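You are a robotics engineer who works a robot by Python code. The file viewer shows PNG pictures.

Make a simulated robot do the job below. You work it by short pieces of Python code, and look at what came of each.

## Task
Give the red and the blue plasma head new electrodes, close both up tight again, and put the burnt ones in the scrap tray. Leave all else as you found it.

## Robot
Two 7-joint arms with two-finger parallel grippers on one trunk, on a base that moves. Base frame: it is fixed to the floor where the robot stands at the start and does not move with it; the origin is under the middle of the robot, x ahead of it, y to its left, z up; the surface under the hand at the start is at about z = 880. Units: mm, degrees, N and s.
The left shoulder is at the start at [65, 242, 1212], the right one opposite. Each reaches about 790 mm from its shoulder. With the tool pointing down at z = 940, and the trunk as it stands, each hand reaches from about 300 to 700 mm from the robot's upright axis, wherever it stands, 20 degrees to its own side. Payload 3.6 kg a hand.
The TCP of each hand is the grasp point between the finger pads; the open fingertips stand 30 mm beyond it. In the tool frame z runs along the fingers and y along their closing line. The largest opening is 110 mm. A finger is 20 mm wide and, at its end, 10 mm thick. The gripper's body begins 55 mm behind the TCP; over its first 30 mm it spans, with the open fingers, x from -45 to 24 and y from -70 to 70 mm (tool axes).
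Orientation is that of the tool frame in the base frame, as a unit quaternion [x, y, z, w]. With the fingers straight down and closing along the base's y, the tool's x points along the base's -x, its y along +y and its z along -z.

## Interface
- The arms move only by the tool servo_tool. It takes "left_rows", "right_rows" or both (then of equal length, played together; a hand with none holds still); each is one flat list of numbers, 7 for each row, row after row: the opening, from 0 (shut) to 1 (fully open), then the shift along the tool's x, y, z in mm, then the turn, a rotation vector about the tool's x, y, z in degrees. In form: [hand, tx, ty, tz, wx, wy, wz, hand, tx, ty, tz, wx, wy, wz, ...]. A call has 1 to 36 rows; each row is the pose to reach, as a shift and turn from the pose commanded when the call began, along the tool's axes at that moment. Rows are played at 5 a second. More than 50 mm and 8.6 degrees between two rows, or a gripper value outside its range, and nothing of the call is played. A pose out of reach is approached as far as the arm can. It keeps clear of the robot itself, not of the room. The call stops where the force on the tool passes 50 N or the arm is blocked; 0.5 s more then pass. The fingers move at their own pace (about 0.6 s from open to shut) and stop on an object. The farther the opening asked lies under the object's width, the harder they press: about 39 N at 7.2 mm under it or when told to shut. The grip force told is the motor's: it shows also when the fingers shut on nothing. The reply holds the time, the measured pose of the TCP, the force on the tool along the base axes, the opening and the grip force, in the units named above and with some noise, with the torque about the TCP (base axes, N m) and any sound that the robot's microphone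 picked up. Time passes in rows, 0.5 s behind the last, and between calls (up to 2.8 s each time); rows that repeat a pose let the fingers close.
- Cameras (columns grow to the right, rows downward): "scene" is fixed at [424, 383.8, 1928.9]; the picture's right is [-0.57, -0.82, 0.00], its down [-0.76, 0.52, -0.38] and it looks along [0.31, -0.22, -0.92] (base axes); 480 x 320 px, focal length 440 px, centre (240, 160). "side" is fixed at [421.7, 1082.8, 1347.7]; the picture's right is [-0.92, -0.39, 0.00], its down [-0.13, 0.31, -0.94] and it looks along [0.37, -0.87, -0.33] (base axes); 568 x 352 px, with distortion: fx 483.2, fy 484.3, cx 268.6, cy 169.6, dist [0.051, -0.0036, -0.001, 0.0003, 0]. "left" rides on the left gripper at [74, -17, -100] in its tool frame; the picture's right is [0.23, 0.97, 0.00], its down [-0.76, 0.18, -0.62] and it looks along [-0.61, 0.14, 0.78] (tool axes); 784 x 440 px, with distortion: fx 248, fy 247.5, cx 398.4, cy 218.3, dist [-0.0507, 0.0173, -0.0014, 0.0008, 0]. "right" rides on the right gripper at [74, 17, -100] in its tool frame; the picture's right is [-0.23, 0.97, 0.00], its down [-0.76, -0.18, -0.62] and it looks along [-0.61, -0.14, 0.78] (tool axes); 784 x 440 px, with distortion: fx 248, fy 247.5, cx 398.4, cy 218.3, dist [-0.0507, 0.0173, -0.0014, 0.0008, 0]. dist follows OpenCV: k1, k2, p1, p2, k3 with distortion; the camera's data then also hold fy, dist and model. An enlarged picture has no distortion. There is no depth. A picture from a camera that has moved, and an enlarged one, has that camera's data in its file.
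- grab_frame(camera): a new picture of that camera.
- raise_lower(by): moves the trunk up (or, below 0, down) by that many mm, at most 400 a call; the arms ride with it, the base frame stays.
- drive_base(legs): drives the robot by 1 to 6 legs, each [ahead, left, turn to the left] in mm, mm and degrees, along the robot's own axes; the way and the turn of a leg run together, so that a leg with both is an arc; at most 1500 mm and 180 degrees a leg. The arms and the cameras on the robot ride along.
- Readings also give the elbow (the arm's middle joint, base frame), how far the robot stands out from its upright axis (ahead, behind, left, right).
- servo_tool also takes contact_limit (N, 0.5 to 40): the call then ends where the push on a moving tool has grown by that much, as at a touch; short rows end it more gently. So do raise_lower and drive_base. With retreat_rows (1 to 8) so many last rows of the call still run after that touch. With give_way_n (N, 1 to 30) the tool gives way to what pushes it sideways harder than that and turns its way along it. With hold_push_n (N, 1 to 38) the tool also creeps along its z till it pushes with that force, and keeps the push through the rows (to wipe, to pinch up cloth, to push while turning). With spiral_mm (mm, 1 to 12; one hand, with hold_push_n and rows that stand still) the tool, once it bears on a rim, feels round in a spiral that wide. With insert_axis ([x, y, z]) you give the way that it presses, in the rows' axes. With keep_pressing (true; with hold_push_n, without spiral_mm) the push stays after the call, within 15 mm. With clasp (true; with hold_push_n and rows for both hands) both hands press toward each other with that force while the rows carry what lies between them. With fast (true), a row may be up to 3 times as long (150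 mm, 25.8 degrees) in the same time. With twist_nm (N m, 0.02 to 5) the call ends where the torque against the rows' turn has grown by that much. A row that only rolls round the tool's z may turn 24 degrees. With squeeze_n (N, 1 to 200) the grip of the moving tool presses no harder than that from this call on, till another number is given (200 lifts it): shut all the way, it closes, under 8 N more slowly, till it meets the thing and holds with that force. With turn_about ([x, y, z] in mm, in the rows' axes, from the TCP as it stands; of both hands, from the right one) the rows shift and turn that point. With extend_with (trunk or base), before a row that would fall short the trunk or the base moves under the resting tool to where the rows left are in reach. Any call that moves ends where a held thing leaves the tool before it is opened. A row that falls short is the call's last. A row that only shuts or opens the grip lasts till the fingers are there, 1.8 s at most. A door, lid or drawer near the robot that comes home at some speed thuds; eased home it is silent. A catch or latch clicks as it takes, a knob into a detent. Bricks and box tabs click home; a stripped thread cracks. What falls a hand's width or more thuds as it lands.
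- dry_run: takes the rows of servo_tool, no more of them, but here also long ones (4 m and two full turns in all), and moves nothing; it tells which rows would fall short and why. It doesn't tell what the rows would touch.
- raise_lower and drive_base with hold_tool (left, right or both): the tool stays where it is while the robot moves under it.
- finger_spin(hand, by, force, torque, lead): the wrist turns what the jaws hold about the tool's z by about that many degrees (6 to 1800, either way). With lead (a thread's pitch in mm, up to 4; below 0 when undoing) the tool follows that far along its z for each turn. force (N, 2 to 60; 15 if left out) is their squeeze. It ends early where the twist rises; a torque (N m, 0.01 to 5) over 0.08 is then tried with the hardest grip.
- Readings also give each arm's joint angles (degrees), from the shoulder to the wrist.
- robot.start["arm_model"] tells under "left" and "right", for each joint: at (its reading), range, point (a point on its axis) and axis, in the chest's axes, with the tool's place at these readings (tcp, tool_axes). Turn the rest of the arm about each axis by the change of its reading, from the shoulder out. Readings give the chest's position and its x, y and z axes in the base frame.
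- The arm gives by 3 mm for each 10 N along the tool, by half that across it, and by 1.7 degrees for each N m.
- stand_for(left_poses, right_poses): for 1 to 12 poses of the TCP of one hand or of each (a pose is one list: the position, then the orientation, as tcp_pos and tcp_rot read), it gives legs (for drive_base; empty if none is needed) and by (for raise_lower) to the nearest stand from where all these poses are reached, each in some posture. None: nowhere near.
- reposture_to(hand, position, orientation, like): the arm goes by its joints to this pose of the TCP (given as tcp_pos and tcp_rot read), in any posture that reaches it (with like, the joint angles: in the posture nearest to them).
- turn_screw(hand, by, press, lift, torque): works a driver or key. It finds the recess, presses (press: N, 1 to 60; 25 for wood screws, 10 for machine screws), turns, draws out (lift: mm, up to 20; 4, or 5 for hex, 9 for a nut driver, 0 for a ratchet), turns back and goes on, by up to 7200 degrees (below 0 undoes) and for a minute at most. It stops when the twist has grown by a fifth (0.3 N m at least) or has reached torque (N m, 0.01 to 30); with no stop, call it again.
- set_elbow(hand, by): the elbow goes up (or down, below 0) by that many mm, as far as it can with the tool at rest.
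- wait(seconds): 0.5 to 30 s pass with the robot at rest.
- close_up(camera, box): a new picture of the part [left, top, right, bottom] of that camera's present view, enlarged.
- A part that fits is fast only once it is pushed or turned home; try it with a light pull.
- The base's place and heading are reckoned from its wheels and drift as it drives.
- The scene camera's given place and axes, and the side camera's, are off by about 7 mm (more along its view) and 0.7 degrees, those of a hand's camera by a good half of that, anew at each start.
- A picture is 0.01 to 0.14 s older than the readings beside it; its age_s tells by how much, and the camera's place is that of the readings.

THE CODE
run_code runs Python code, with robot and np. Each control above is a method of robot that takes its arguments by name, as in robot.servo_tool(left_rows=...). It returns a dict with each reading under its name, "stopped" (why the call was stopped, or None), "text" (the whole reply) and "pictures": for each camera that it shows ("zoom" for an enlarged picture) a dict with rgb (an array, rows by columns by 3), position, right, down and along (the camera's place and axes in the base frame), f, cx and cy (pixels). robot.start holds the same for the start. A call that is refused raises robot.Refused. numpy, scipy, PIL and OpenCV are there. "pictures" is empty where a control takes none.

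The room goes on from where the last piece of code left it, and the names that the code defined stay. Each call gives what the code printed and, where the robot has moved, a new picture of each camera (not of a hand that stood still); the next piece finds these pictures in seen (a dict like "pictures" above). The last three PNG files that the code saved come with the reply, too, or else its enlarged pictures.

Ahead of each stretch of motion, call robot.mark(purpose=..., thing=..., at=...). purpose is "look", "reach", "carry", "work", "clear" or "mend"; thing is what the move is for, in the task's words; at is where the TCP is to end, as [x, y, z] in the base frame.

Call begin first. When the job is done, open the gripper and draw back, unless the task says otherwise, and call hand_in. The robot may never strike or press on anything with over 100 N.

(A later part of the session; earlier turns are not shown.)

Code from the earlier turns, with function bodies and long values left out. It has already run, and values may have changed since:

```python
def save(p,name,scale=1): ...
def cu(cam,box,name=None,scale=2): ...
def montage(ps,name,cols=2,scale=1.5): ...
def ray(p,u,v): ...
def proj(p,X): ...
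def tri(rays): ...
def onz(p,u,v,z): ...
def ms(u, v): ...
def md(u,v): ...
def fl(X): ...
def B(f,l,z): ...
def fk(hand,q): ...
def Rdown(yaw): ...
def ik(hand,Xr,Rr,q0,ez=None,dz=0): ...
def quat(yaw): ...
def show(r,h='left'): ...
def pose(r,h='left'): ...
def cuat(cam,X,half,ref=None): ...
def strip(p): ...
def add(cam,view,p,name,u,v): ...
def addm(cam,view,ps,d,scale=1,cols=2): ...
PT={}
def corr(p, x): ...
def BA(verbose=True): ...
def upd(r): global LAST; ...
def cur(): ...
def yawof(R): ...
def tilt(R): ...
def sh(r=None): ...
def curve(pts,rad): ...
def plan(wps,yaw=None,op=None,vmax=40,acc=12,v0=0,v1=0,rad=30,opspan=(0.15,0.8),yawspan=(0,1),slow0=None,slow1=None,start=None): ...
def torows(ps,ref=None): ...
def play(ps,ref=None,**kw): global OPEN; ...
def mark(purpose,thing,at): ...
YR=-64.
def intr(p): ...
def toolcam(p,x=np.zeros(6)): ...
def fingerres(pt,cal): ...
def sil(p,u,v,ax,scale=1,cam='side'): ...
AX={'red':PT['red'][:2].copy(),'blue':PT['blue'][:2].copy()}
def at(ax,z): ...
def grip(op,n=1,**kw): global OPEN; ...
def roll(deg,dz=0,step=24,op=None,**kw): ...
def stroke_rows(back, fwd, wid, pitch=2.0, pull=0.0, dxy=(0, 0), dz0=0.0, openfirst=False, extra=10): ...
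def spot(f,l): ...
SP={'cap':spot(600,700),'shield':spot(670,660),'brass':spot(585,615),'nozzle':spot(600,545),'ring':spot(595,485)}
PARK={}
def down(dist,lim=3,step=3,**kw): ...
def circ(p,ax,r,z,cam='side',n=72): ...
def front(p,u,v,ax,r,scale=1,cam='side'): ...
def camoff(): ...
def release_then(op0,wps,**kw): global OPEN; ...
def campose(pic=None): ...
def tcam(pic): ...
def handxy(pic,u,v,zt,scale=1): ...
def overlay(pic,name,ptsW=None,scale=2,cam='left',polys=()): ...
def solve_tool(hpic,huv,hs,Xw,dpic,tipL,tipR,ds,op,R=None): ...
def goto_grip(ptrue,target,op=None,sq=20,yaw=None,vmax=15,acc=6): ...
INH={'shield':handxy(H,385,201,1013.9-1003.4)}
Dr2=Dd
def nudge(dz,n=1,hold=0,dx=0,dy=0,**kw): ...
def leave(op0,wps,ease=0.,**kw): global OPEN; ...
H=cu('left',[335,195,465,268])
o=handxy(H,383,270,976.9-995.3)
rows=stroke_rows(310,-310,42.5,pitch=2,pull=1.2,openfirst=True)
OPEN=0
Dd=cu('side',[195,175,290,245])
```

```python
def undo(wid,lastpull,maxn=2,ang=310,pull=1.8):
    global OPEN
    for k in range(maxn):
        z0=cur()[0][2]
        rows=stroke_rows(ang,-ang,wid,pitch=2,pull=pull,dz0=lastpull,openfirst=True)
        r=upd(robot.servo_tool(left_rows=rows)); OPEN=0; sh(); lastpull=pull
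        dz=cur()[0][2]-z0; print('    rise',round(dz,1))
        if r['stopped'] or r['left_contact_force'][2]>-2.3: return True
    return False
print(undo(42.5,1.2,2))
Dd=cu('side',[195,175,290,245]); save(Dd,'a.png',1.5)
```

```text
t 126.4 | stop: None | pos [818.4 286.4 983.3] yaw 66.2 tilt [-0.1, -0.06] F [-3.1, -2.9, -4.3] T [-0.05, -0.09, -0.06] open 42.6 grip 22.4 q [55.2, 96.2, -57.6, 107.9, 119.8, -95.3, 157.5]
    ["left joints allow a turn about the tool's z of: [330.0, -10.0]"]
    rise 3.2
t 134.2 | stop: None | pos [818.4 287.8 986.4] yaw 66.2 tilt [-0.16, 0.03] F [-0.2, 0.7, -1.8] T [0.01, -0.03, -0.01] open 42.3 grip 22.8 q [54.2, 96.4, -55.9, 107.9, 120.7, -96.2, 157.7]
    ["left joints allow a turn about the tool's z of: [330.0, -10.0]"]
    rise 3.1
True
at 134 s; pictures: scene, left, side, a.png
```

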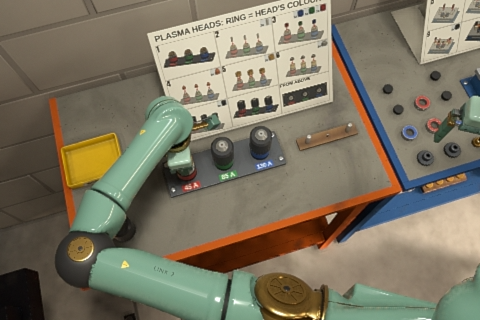

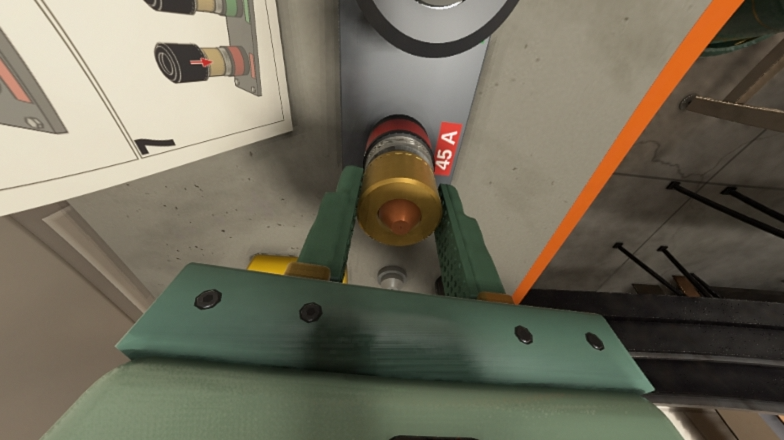

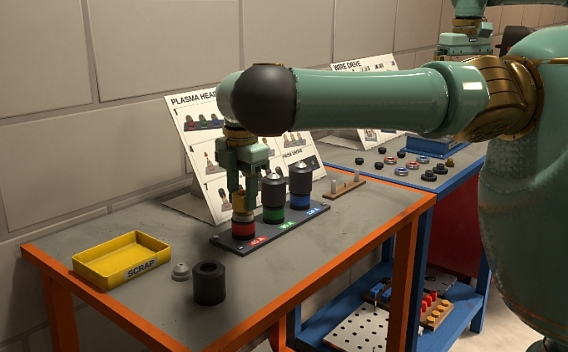

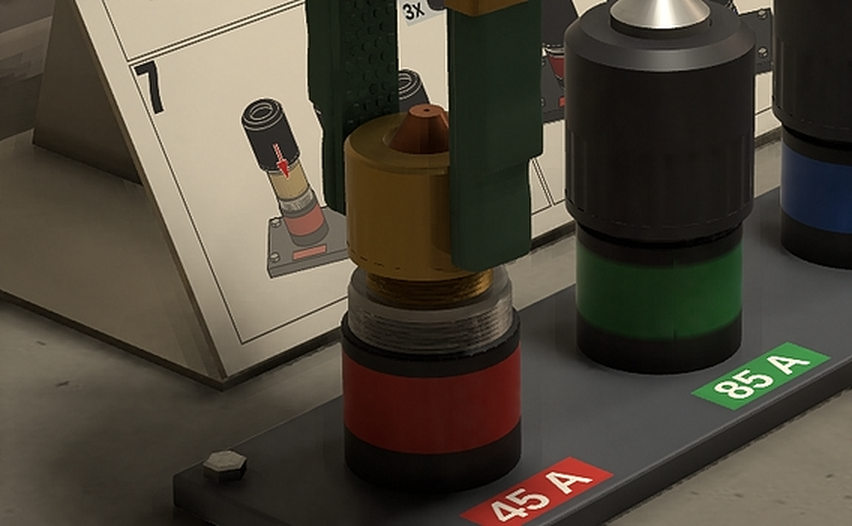

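```python
mark('carry','brass cap of the red plasma head',at(SP['brass'],915))
p0=cur()[0]
ps=plan([at(p0,1062),at(SP['brass'],1015),at(SP['brass'],921)],yaw=0,vmax=40,acc=10,rad=24,yawspan=(0.2,0.9),slow0=(12,7))
r=play(ps)
if r['stopped'] is None: r=down(11,lim=2.5)
PARK['brass']=cur()
Dd=cu('side',[195,175,290,245]); Dr3=Dd; save(Dd,'a.png',2); save(cu('scene',[145,140,225,193]),'b.png',2)
```

```text
t 137.7 | stop: None | pos [742.1 414.5 920.8] yaw -0.1 tilt [-0.11, 0.0] F [-0.3, 0.3, -2.0] T [0.0, -0.01, 0.03] open 42.3 grip 22.1 q [80.9, 118.0, -100.6, 120.7, 105.1, -76.2, 74.3]
    ["left joints allow a turn about the tool's z of: [250.0, -100.0]"]
    rows 16 err [0.68, 1.29, -0.2]
t 139.0 | stop: stopped in row 4 (left hand): the force on the tool changed by as much as was asked; the commanded pose now lies on the row's line, as far along as the tool got | pos [742.5 414.  915. ] yaw -0.0 tilt [-0.11, 0.0] F [-0.4, 0.6, -0.5] T [-0.03, -0.02, 0.01] open 42.3 grip 22.1 q [80.5, 117.5, -101.5, 120.4, 104.1, -74.9, 74.2]
    ["left joints allow a turn about the tool's z of: [250.0, -100.0]", "stopped in row 4 (left hand): the force on the tool changed by as much as was asked; the commanded pose now lies on the row's line, as far along as the tool got"]
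at 139 s; pictures: scene, left, side, a.png, b.png
```

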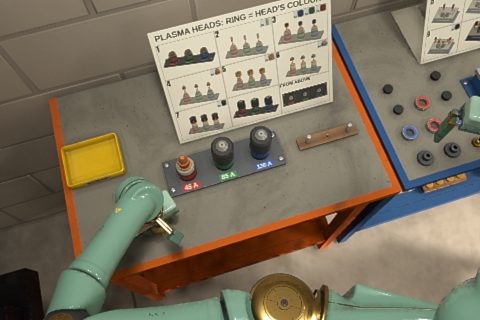

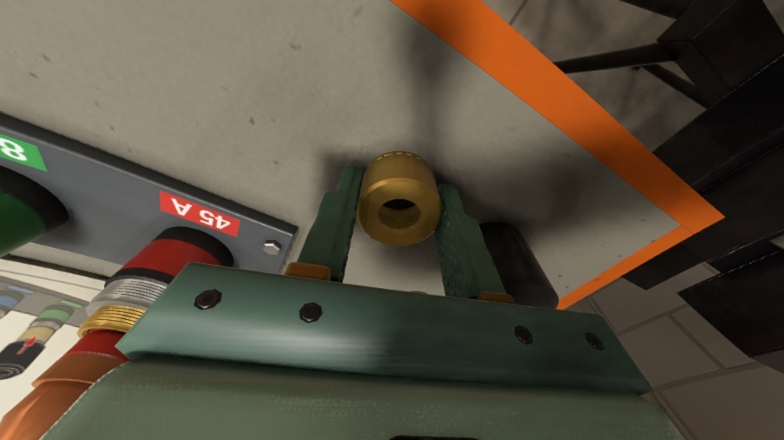

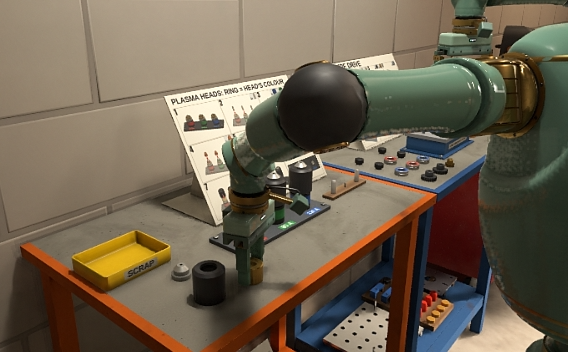

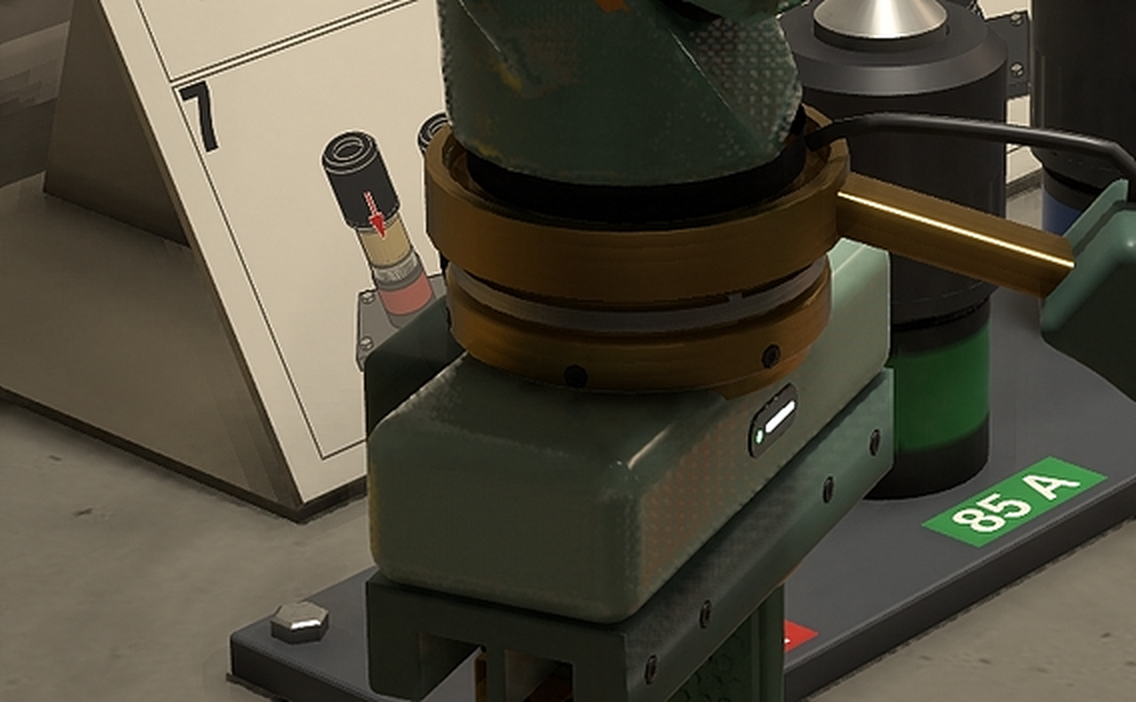

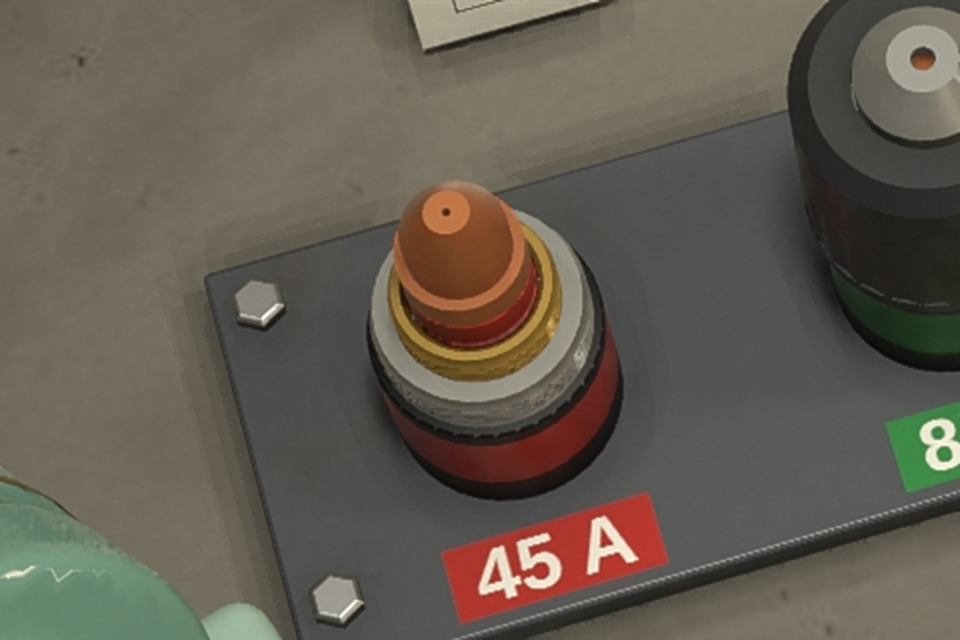

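```python
p0=cur()[0]; g=at(AX['red'],1024)
mark('reach','nozzle of the red plasma head',at(AX['red'],999))
r=leave(58,[at(p0,1030),at(AX['red'],1052),g],yaw=YR,op=38,acc=10,rad=30,yawspan=(0.2,0.9),opspan=(0.35,0.8))
H=cu('left',[335,145,465,218]); Dd=cu('side',[195,170,290,229]); save(H,'a.png',1); save(Dd,'b.png',2)
```

```text
t 143.0 | stop: None | pos [ 817.2  288.  1024.8] yaw -64.0 tilt [0.32, 0.07] F [0.2, -0.5, -0.3] T [0.01, -0.01, 0.0] open 38.1 grip 0.2 q [77.0, 95.8, -70.4, 108.7, 125.8, -107.8, 33.3]
    ["left joints allow a turn about the tool's z of: [200.0, -140.0]"]
    rows 15 err [-1.4, 0.3, 0.8]
at 143 s; pictures: scene, left, side, a.png, b.png
```

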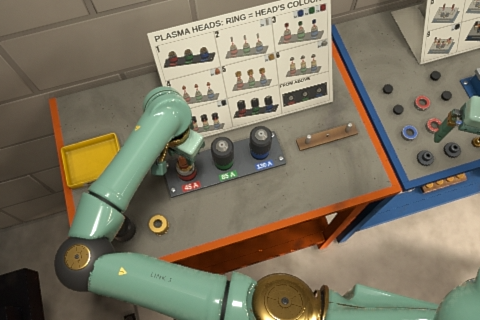

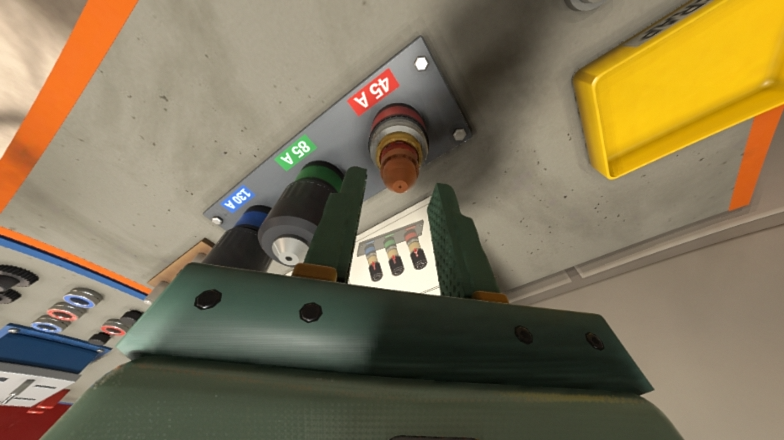

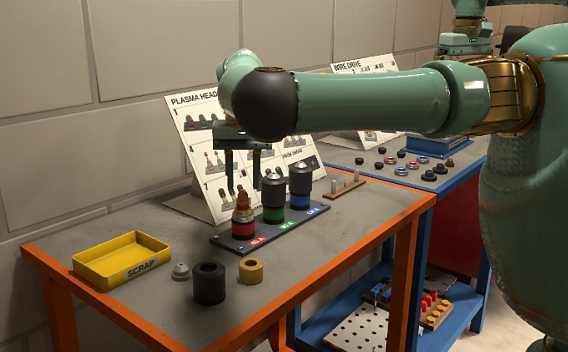

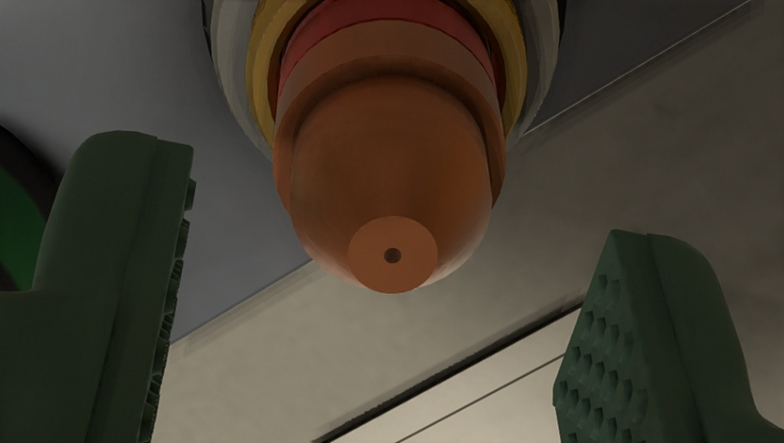

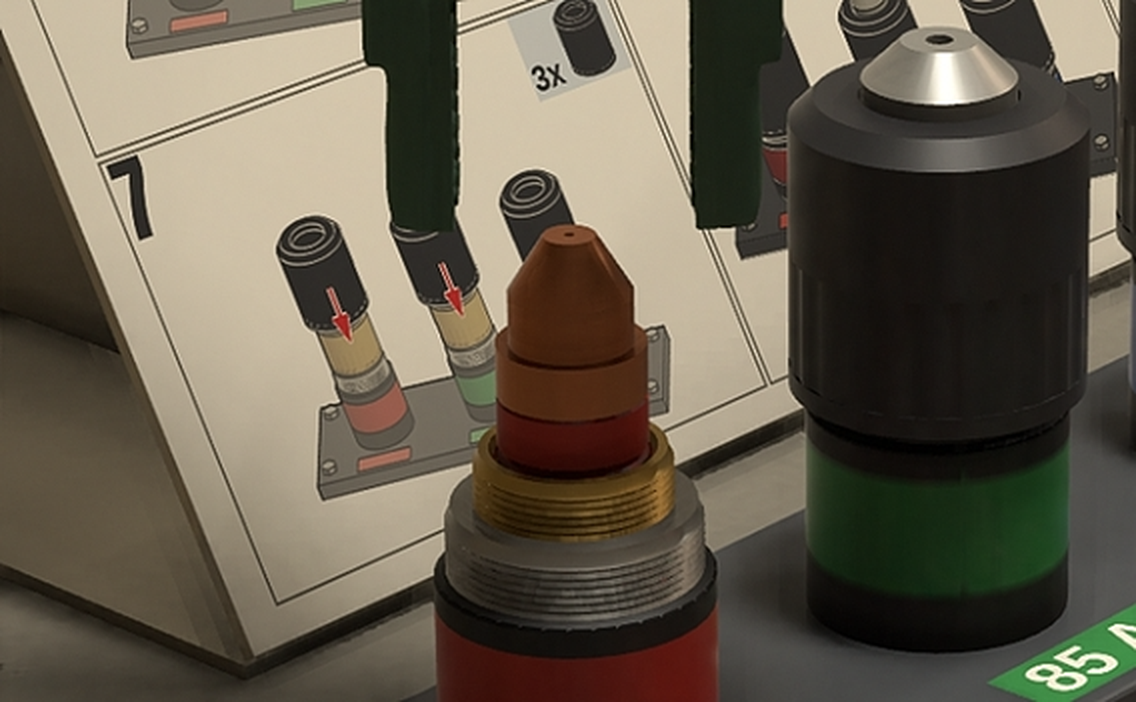

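```python
a=AX['red']; Dr4=Dd
for uv in [(569,234),(507,295),(635,292),(496,343),(648,338),(496,398),(474,455),(674,448)]: print(uv,sil(Dd,*uv,a,2))
print('flange top',front(Dd,571,369,a,13.1,2),'flange bottom',front(Dd,571,422,a,13.1,2),'socket top',front(Dd,573,483,a,16,2),'socket bottom',front(Dd,573,545,a,17,2))
NT=at(PT['red'],995.3)
pt_,e=solve_tool(H,(392.5,255.5),1,NT,Dd,(453,231),(696,228),2,38.1); print(pt_,e)
```

```text
(569, 234) [  0.2 995.1]
(507, 295) [-10.3 984.4]
(635, 292) [ 11.  984.4]
(496, 343) [-12.4 975.8]
(648, 338) [ 13. 976.]
(496, 398) [-12.6 965.8]
(474, 455) [-16.6 955.5]
(674, 448) [ 17.1 955.8]
flange top 976.3 flange bottom 966.8 socket top 957.0 socket bottom 946.2
[ 817.2  287.6 1023.8] [ 0.3  0.1 -0.7  0.2  0.2 -0.2]
at 143 s; pictures: none, as the robot has not moved
```

```python
g=at(AX['red'],1001.5)
r=goto_grip(pt_,g,op=32)
H=cu('left',[335,170,465,243]); Dd=cu('side',[195,170,290,229]); montage([H,Dd],'a.png',scale=1)
```

```text
t 145.1 | stop: None | pos [ 819.5  287.4 1003. ] yaw -64.0 tilt [-0.06, -0.1] F [0.6, -0.3, 2.5] T [0.01, -0.05, 0.01] open 19.9 grip 20.1 q [75.1, 95.6, -72.6, 108.0, 122.4, -102.2, 30.1]
    ["left joints allow a turn about the tool's z of: [200.0, -140.0]"]
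    rows 6 err [0.9, -0.3, 1.5]
at 145 s; pictures: scene, left, side, a.png
```

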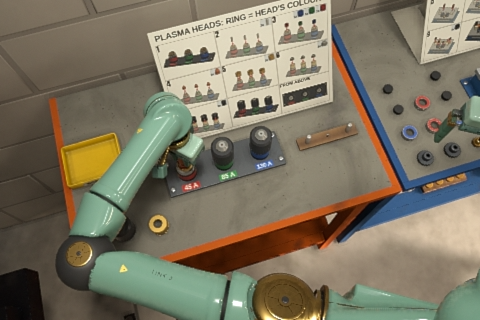

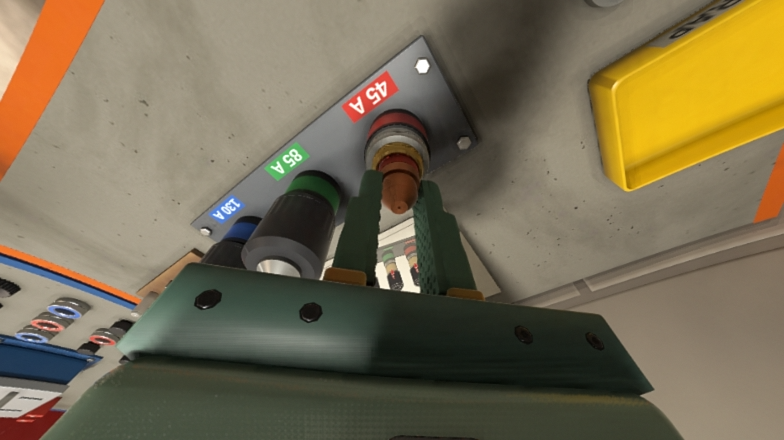

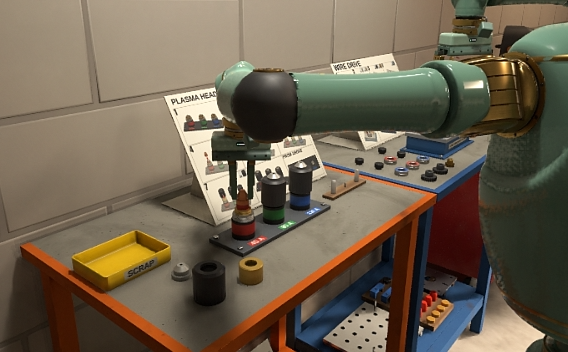

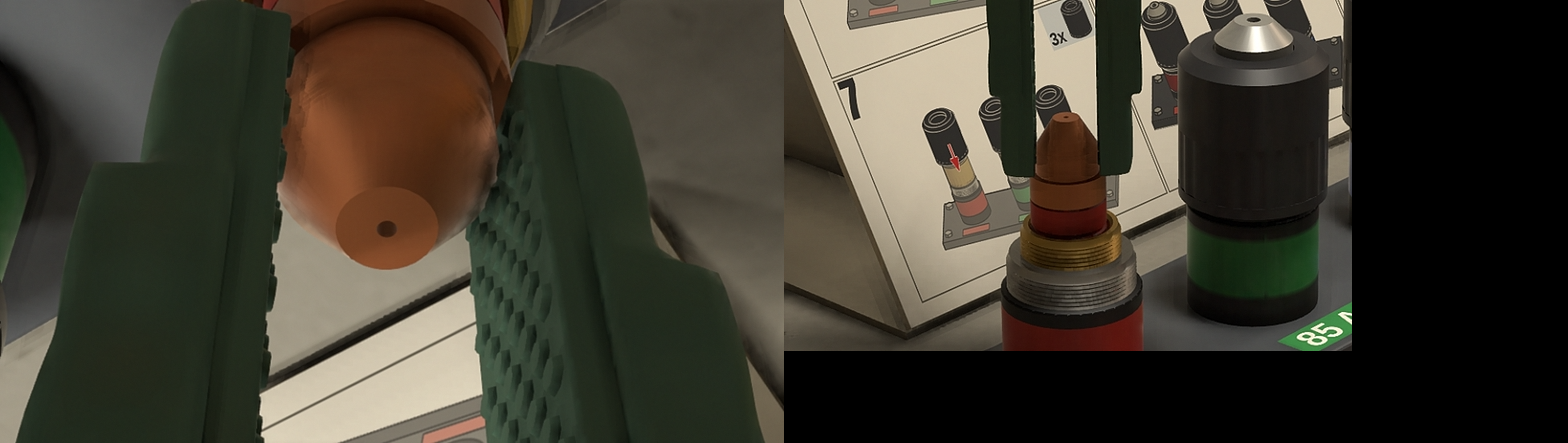

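```python
INH['nozzle']=handxy(H,387,229,1001.8-995.2); print(INH['nozzle'])
mark('carry','nozzle of the red plasma head',at(SP['nozzle'],920))
r=nudge(-24,4)
Dd=cu('side',[195,170,290,229]); save(Dd,'a.png',2)
```

```text
[0.1 0.  6.6]
t 146.2 | stop: None | pos [ 818.8  287.9 1025.7] yaw -63.9 tilt [0.04, -0.16] F [-1.1, 0.1, -0.2] T [-0.03, -0.01, -0.03] open 19.9 grip 20.2 q [76.2, 95.6, -69.3, 108.0, 126.5, -108.1, 32.9]
    ["left joints allow a turn about the tool's z of: [200.0, -140.0]"]
at 146 s; pictures: scene, left, side, a.png
```

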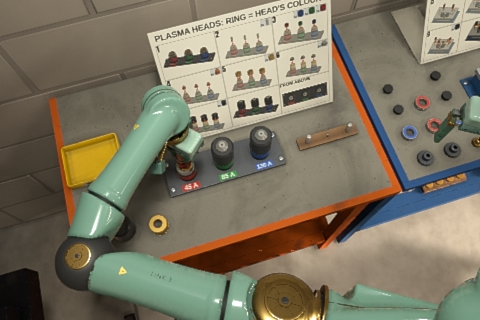

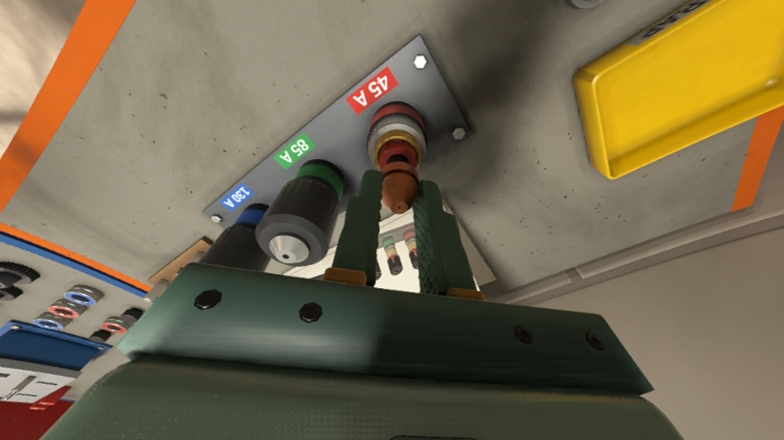

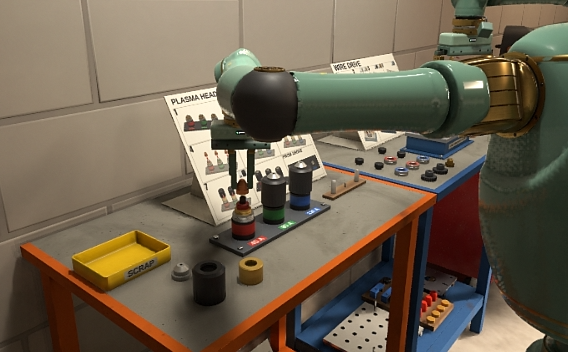

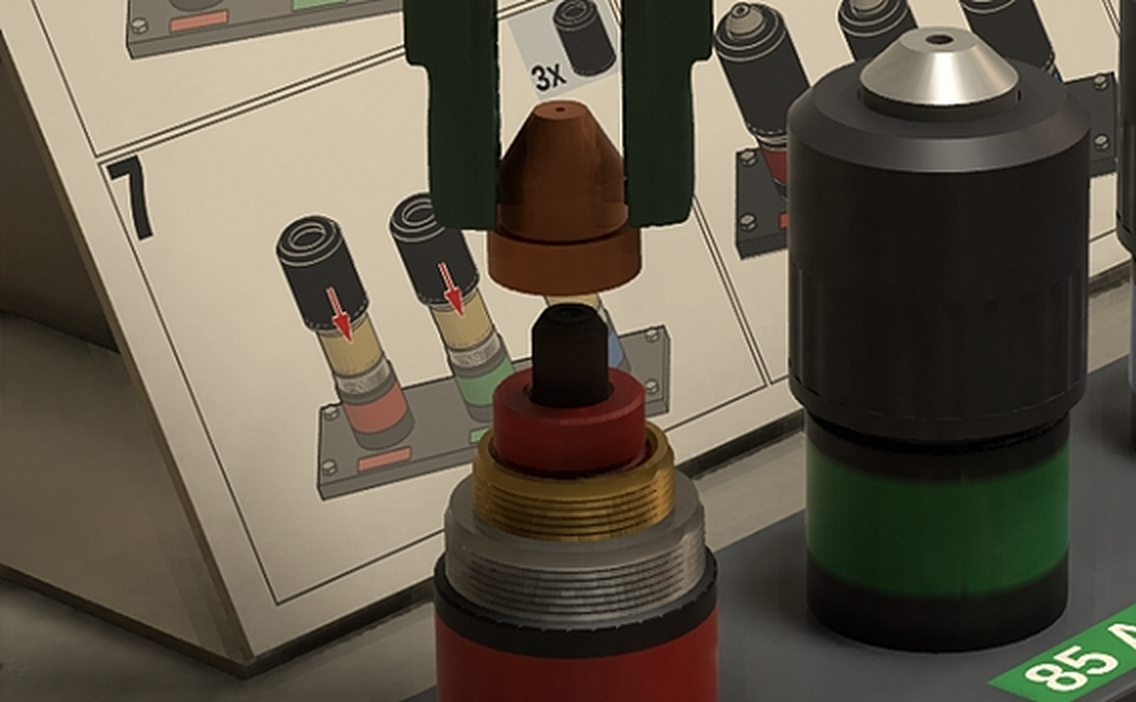

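```python
a=AX['red']; Dr5=Dd
for uv in [(569,313),(532,335),(608,333),(521,390),(615,388),(493,392),(645,388)]: print(uv,sil(Dd,*uv,a,2))
p0=cur()[0]
ps=plan([at(p0,1045),at(SP['nozzle'],1020),at(SP['nozzle'],925)],yaw=YR,vmax=40,acc=10,rad=30)
r=play(ps)
if r['stopped'] is None: r=down(11,lim=2.5)
PARK['nozzle']=cur()
```

```text
(569, 313) [ -0.1 980.9]
(532, 335) [ -6.3 977.1]
(608, 333) [  6.4 977.1]
(521, 390) [ -8.4 967.1]
(615, 388) [  7.4 967.1]
(493, 392) [-13.1 966.9]
(645, 388) [ 12.4 966.9]
t 148.3 | stop: None | pos [736.1 342.6 925.2] yaw -64.0 tilt [-0.41, -0.01] F [-0.4, -0.1, -1.7] T [0.0, -0.01, -0.02] open 19.9 grip 20.1 q [78.1, 108.6, -94.8, 125.1, 104.5, -80.1, 26.2]
    ["left joints allow a turn about the tool's z of: [200.0, -140.0]"]
    rows 9 err [1.17, 0.68, 0.2]
t 149.6 | stop: stopped in row 4 (left hand): the force on the tool changed by as much as was asked; the commanded pose now lies on the row's line, as far along as the tool got | pos [734.8 342.4 920.5] yaw -64.0 tilt [-0.41, -0.01] F [0.1, 0.5, 0.2] T [-0.04, 0.02, -0.02] open 19.9 grip 20.3 q [77.7, 108.2, -95.3, 124.9, 103.7, -79.1, 26.1]
    ["left joints allow a turn about the tool's z of: [200.0, -140.0]", "stopped in row 4 (left hand): the force on the tool changed by as much as was asked; the commanded pose now lies on the row's line, as far along as the tool got"]
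at 150 s; pictures: scene, left, side
```

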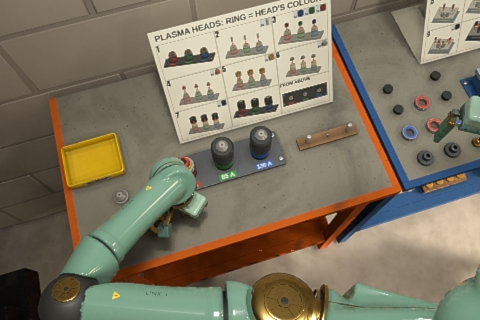

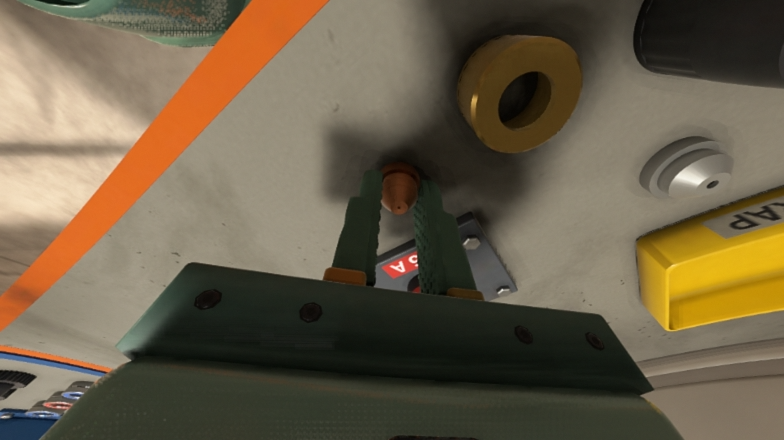

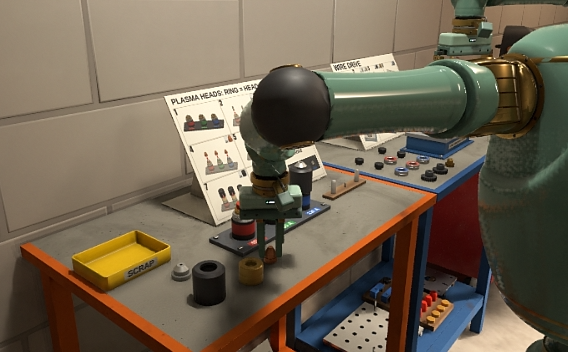

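```python
p0=cur()[0]; g=at(AX['red'],1010)
mark('reach','burnt electrode of the red plasma head',at(AX['red'],993))
r=leave(34,[at(p0,1020),at(AX['red'],1038),g],yaw=YR,op=26,acc=10,rad=30,opspan=(0.35,0.8))
H=cu('left',[335,145,465,218]); Dd=cu('side',[195,170,290,229]); montage([H,Dd],'a.png',scale=1.25)
```

```text
t 152.2 | stop: None | pos [ 818.2  288.  1010.4] yaw -64.0 tilt [0.47, 0.11] F [0.0, 0.2, 0.3] T [0.02, 0.0, -0.04] open 25.8 grip 0.1 q [75.3, 95.6, -71.5, 108.4, 123.2, -104.2, 31.4]
    ["left joints allow a turn about the tool's z of: [200.0, -140.0]"]
    rows 10 err [-0.4, 0.3, 0.4]
at 152 s; pictures: scene, left, side, a.png
```

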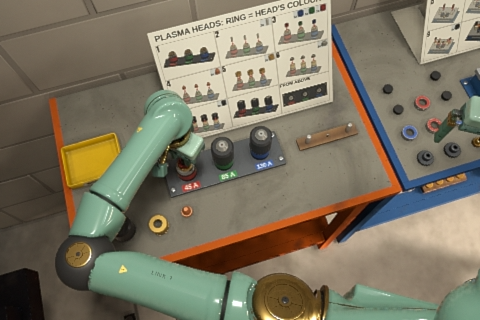

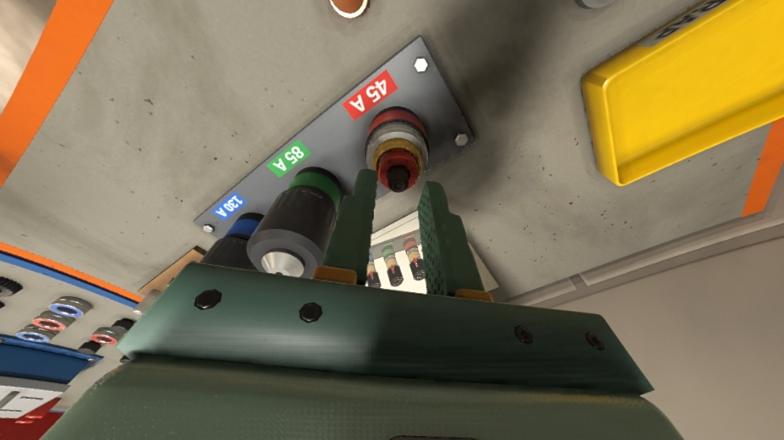

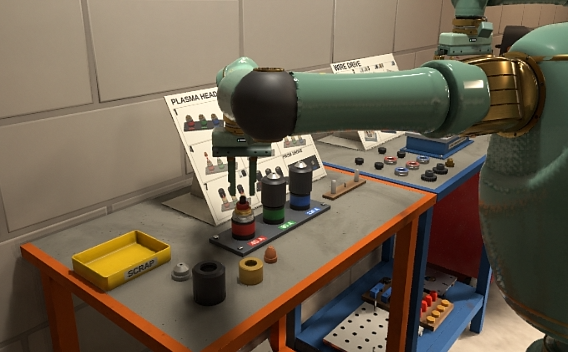

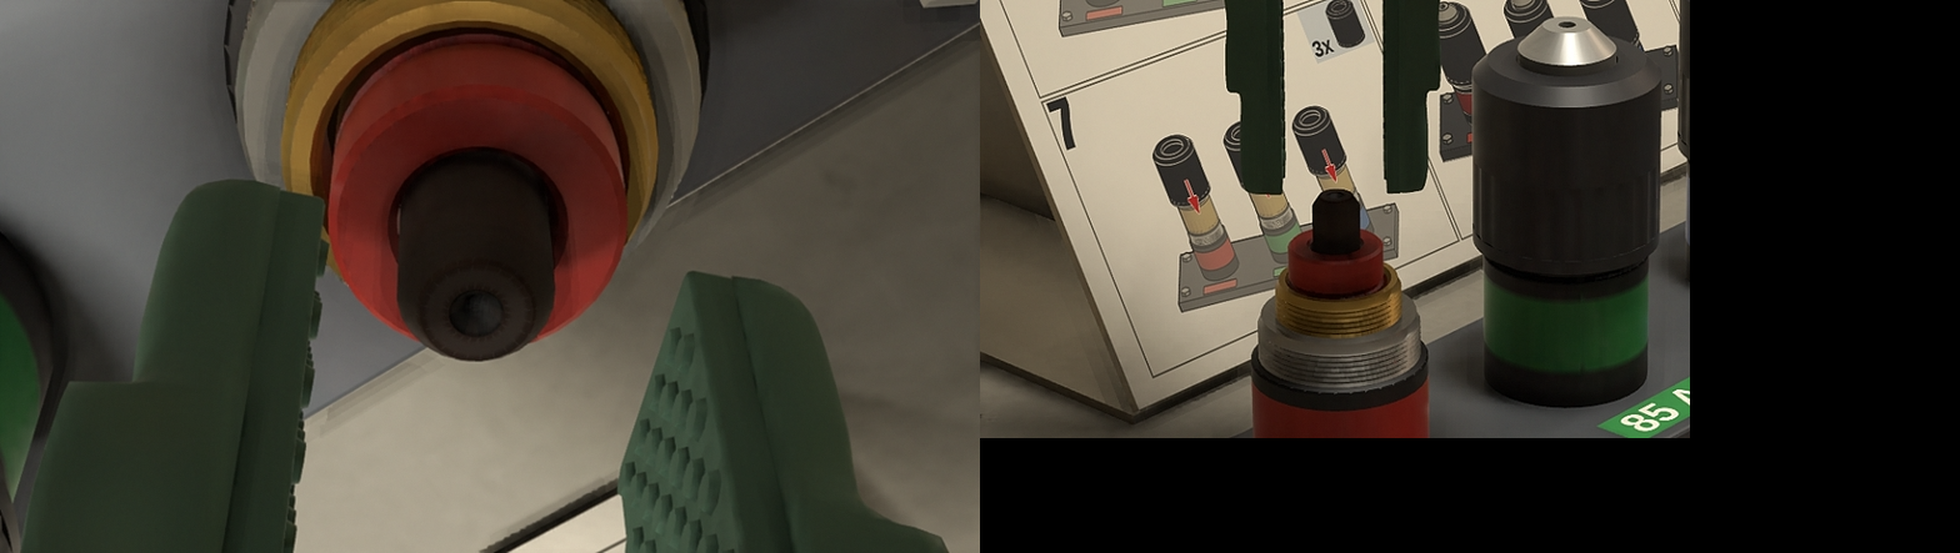

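```python
ET=at(PT['red'],981)
pt_,e=solve_tool(H,(476,314),1.25,ET,Dd,(1282-980,193),(1388-980,192),1.25,25.8); print(pt_,e)
assert np.linalg.norm(pt_-cur()[0])<3
g=at(AX['red'],993)
r=goto_grip(pt_,g,op=22,sq=30)
H=cu('left',[335,160,465,233]); Dd=cu('side',[195,170,290,229]); montage([H,Dd],'a.png',scale=1)
```

```text
[ 818.3  288.1 1009.8] [-0.   0.   0.4  0.2 -0.4 -0.2]
t 154.1 | stop: None | pos [817.5 287.6 993.3] yaw -63.9 tilt [-0.38, -0.17] F [1.0, 0.2, 2.1] T [-0.04, -0.04, 0.02] open 11.7 grip 29.2 q [73.9, 95.1, -73.1, 107.5, 121.5, -100.5, 29.2]
    ["left joints allow a turn about the tool's z of: [200.0, -140.0]"]
    rows 6 err [-1.1, -0.1, 0.3]
at 154 s; pictures: scene, left, side, a.png
```

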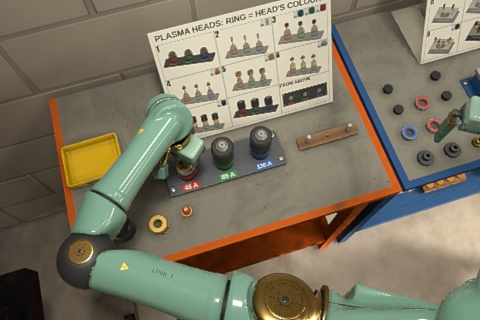

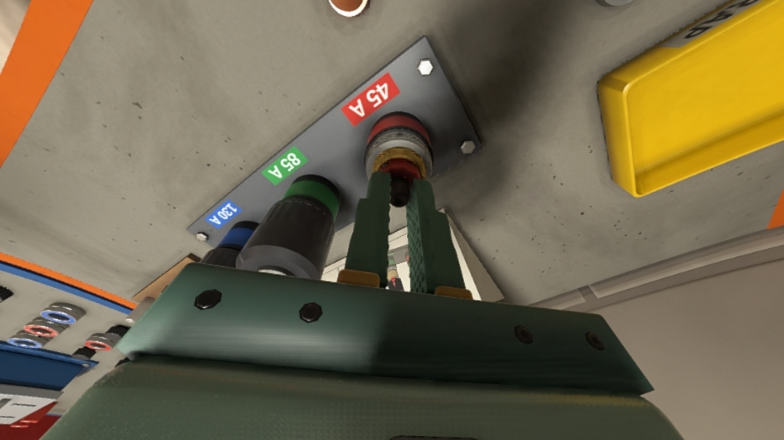

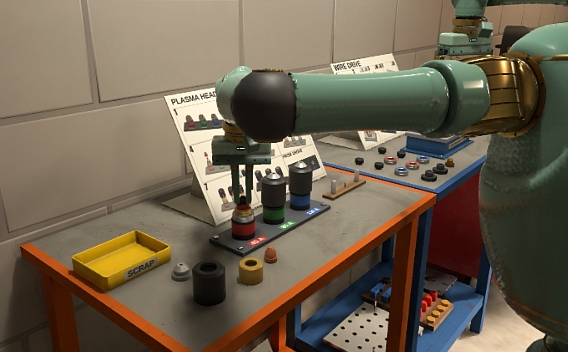

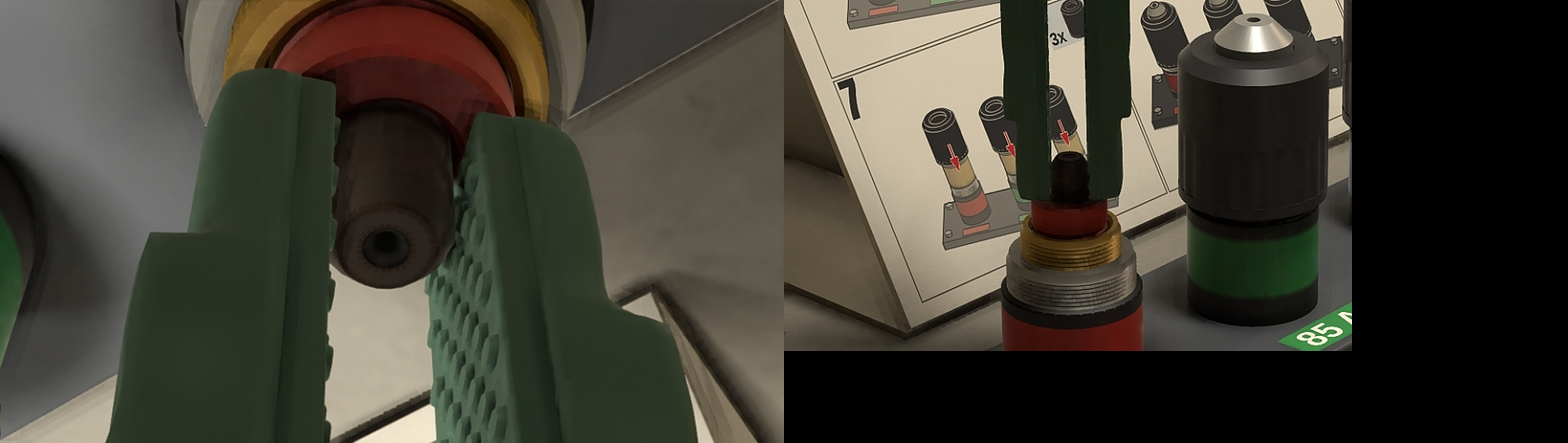

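```python
INH['old']=handxy(H,386,247,993-981); print(INH['old'])
mark('work','burnt electrode of the red plasma head',at(AX['red'],1025))
r=nudge(-3.5,2)
if r['left_contact_force'][2]>-4:
    r=nudge(-26,4)
Dd=cu('side',[195,170,290,229]); H=cu('left',[335,125,465,215]); montage([H,Dd],'a.png',scale=1)
```

```text
[ 0.9 -0.2 12. ]
t 154.9 | stop: None | pos [818.4 286.3 996.9] yaw -63.9 tilt [-0.41, -0.01] F [0.1, -0.7, -0.4] T [0.01, -0.01, 0.01] open 11.7 grip 29.2 q [74.0, 95.2, -72.6, 107.6, 122.0, -101.3, 29.6]
    ["left joints allow a turn about the tool's z of: [200.0, -140.0]"]
t 156.0 | stop: None | pos [ 819.6  286.6 1022.5] yaw -63.9 tilt [-0.41, -0.01] F [-0.2, -0.3, -0.6] T [-0.01, -0.01, -0.01] open 11.7 grip 29.0 q [75.2, 95.3, -69.1, 107.5, 126.3, -107.6, 32.4]
    ["left joints allow a turn about the tool's z of: [200.0, -140.0]"]
at 156 s; pictures: scene, left, side, a.png
```

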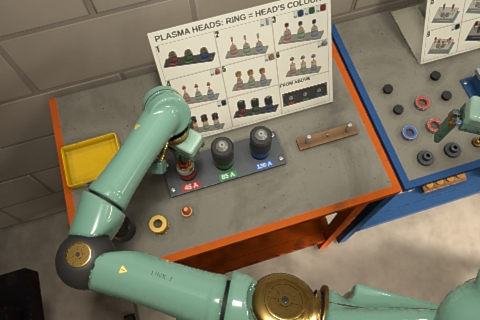

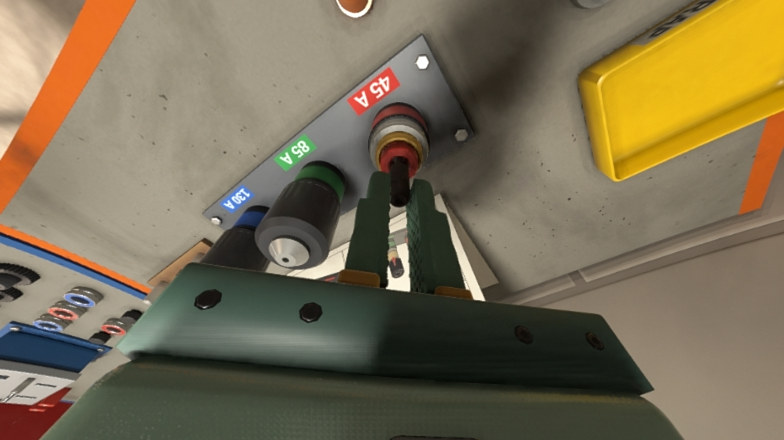

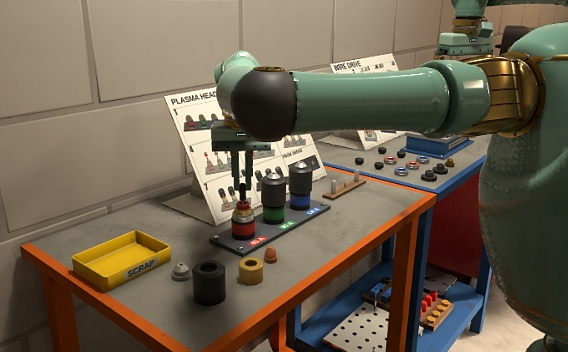

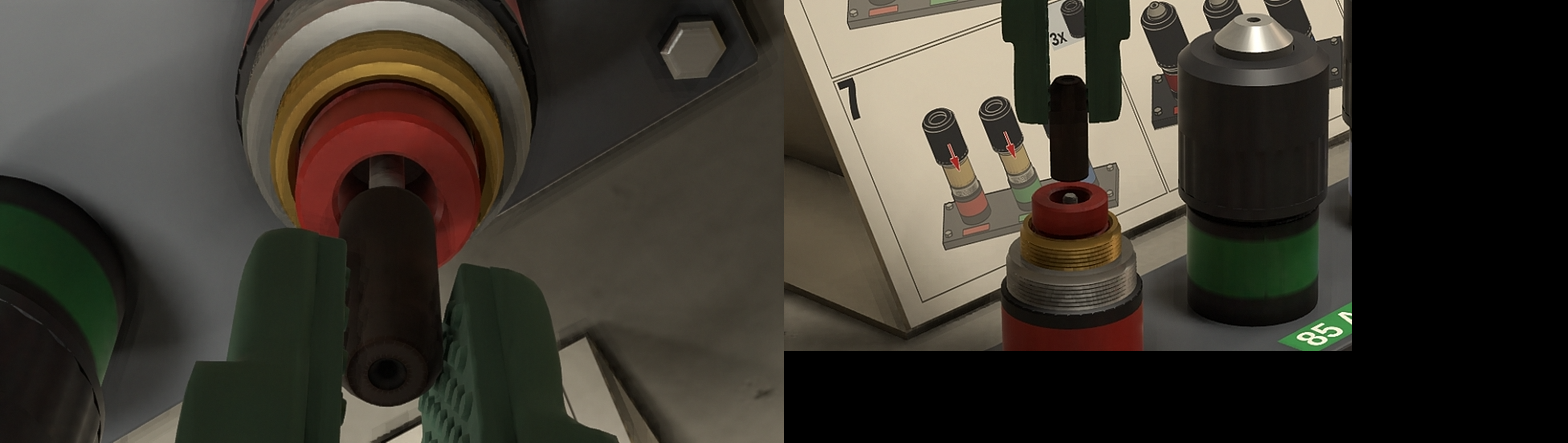

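```python
Hold,Dold=H,Dd; Pold=cur()
a=AX['red']; print('pin top',sil(Dd,1070-784,196,a),'el bottom',front(Dd,1070-784,181,a,6.3),'el top',sil(Dd,1068-784,79,a))
SP['tray1']=spot(785,712)
mark('carry','burnt electrode of the red plasma head',at(SP['tray1'],936))
p0=cur()[0]
ps=plan([at(p0,1040),at(SP['tray1'],1015),at(SP['tray1'],942)],yaw=YR,vmax=42,acc=10,rad=30)
print(robot.dry_run(left_rows=torows(ps))['text'])
r=play(ps)
if r['stopped'] is None: r=down(10,lim=2)
```

```text
pin top [  0.2 966.4] el bottom 974.6 el top [   0.4 1008.5]
every row is in reach
t 158.6 | stop: None | pos [961.2 446.5 943.1] yaw -64.0 tilt [-0.06, -0.1] F [-0.8, 0.3, -0.6] T [0.0, -0.02, -0.01] open 11.7 grip 28.7 q [66.0, 87.7, -73.0, 55.4, 125.0, -92.6, -20.2]
    ["left joints allow a turn about the tool's z of: [150.0, -190.0]"]
    rows 11 err [-0.02, 0.15, 1.1]
t 160.1 | stop: stopped in row 4 (left hand): the force on the tool changed by as much as was asked; the commanded pose now lies on the row's line, as far along as the tool got | pos [961.5 445.9 935.7] yaw -64.0 tilt [-0.06, -0.1] F [0.3, -0.5, 0.0] T [0.02, -0.04, 0.01] open 11.7 grip 29.3 q [65.3, 87.2, -73.3, 54.8, 125.0, -91.4, -20.9]
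    ["left joints allow a turn about the tool's z of: [150.0, -190.0]", "stopped in row 4 (left hand): the force on the tool changed by as much as was asked; the commanded pose now lies on the row's line, as far along as the tool got"]
at 160 s; pictures: scene, left, side
```

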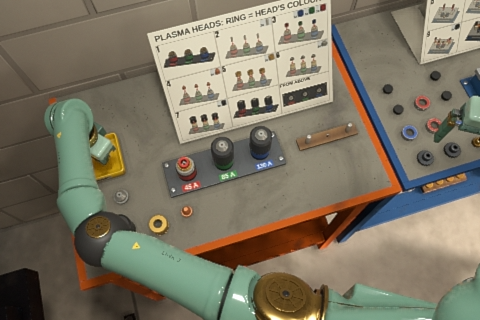

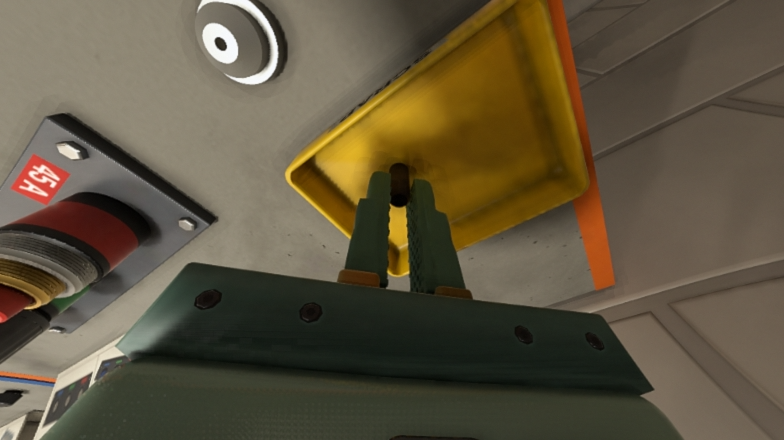

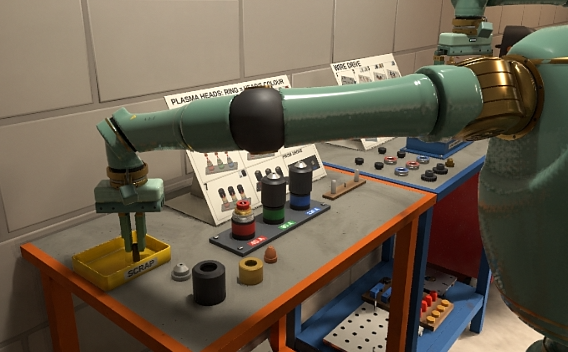

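```python
p0=cur()[0]; g=at(PT['e1'],956)
mark('reach','new electrode',at(PT['e1'],938))
OPEN=0
pz=cur(); 
ps=[(26,pz[0],pz[1])]; OPEN=26
ps+=plan([at(p0,1058),at(PT['e1'],1058),g],yaw=-70,vmax=46,acc=11,rad=55)
print(len(ps),robot.dry_run(left_rows=torows(ps))['text'])
print(np.array([fl(p[1]) for p in ps]))
```

```text
21 every row is in reach
[[ 785.4  711.7  935.7]
 [ 785.4  711.7  941.8]
 [ 785.4  711.7  958.1]
 [ 785.4  711.7  984.6]
 [ 785.   709.8 1021.2]
 [ 779.9  683.6 1053.7]
 [ 771.4  640.6 1058. ]
 [ 762.9  597.1 1058. ]
 [ 754.4  553.6 1058. ]
 [ 745.8  510.1 1058. ]
 [ 737.3  466.6 1058. ]
 [ 728.7  423.1 1058. ]
 [ 720.2  379.6 1058. ]
 [ 711.6  336.1 1058. ]
 [ 703.1  292.6 1058. ]
 [ 694.6  249.1 1057.8]
 [ 687.1  211.2 1039.7]
 [ 685.2  201.6 1004.9]
 [ 685.2  201.6  978.4]
 [ 685.2  201.6  962.1]
 [ 685.2  201.6  956. ]]
at 160 s; pictures: scene, side
```

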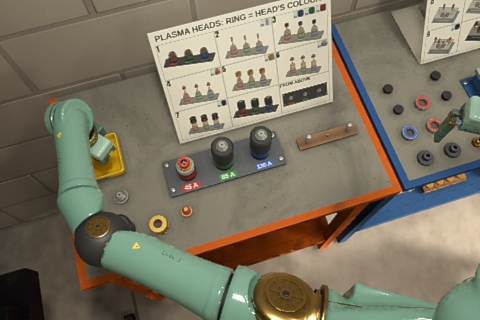

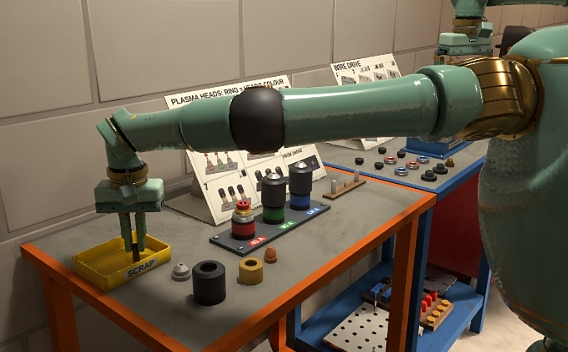

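```python
r=play(ps)
H=cu('left',[335,145,465,218]); Dd=cu('side',[290,150,385,209]); montage([H,Dd],'a.png',scale=1.25)
```

```text
t 164.9 | stop: None | pos [712.4 -11.4 955.8] yaw -69.9 tilt [-0.03, 0.16] F [-0.4, 0.1, -0.3] T [-0.01, 0.0, 0.01] open 26.0 grip 0.0 q [74.8, 43.5, -68.6, 95.0, 114.6, -119.3, 67.6]
    ["left joints allow a turn about the tool's z of: [260.0, -110.0]"]
    rows 21 err [-1.77, -0.08, -0.2]
at 165 s; pictures: scene, left, side, a.png
```

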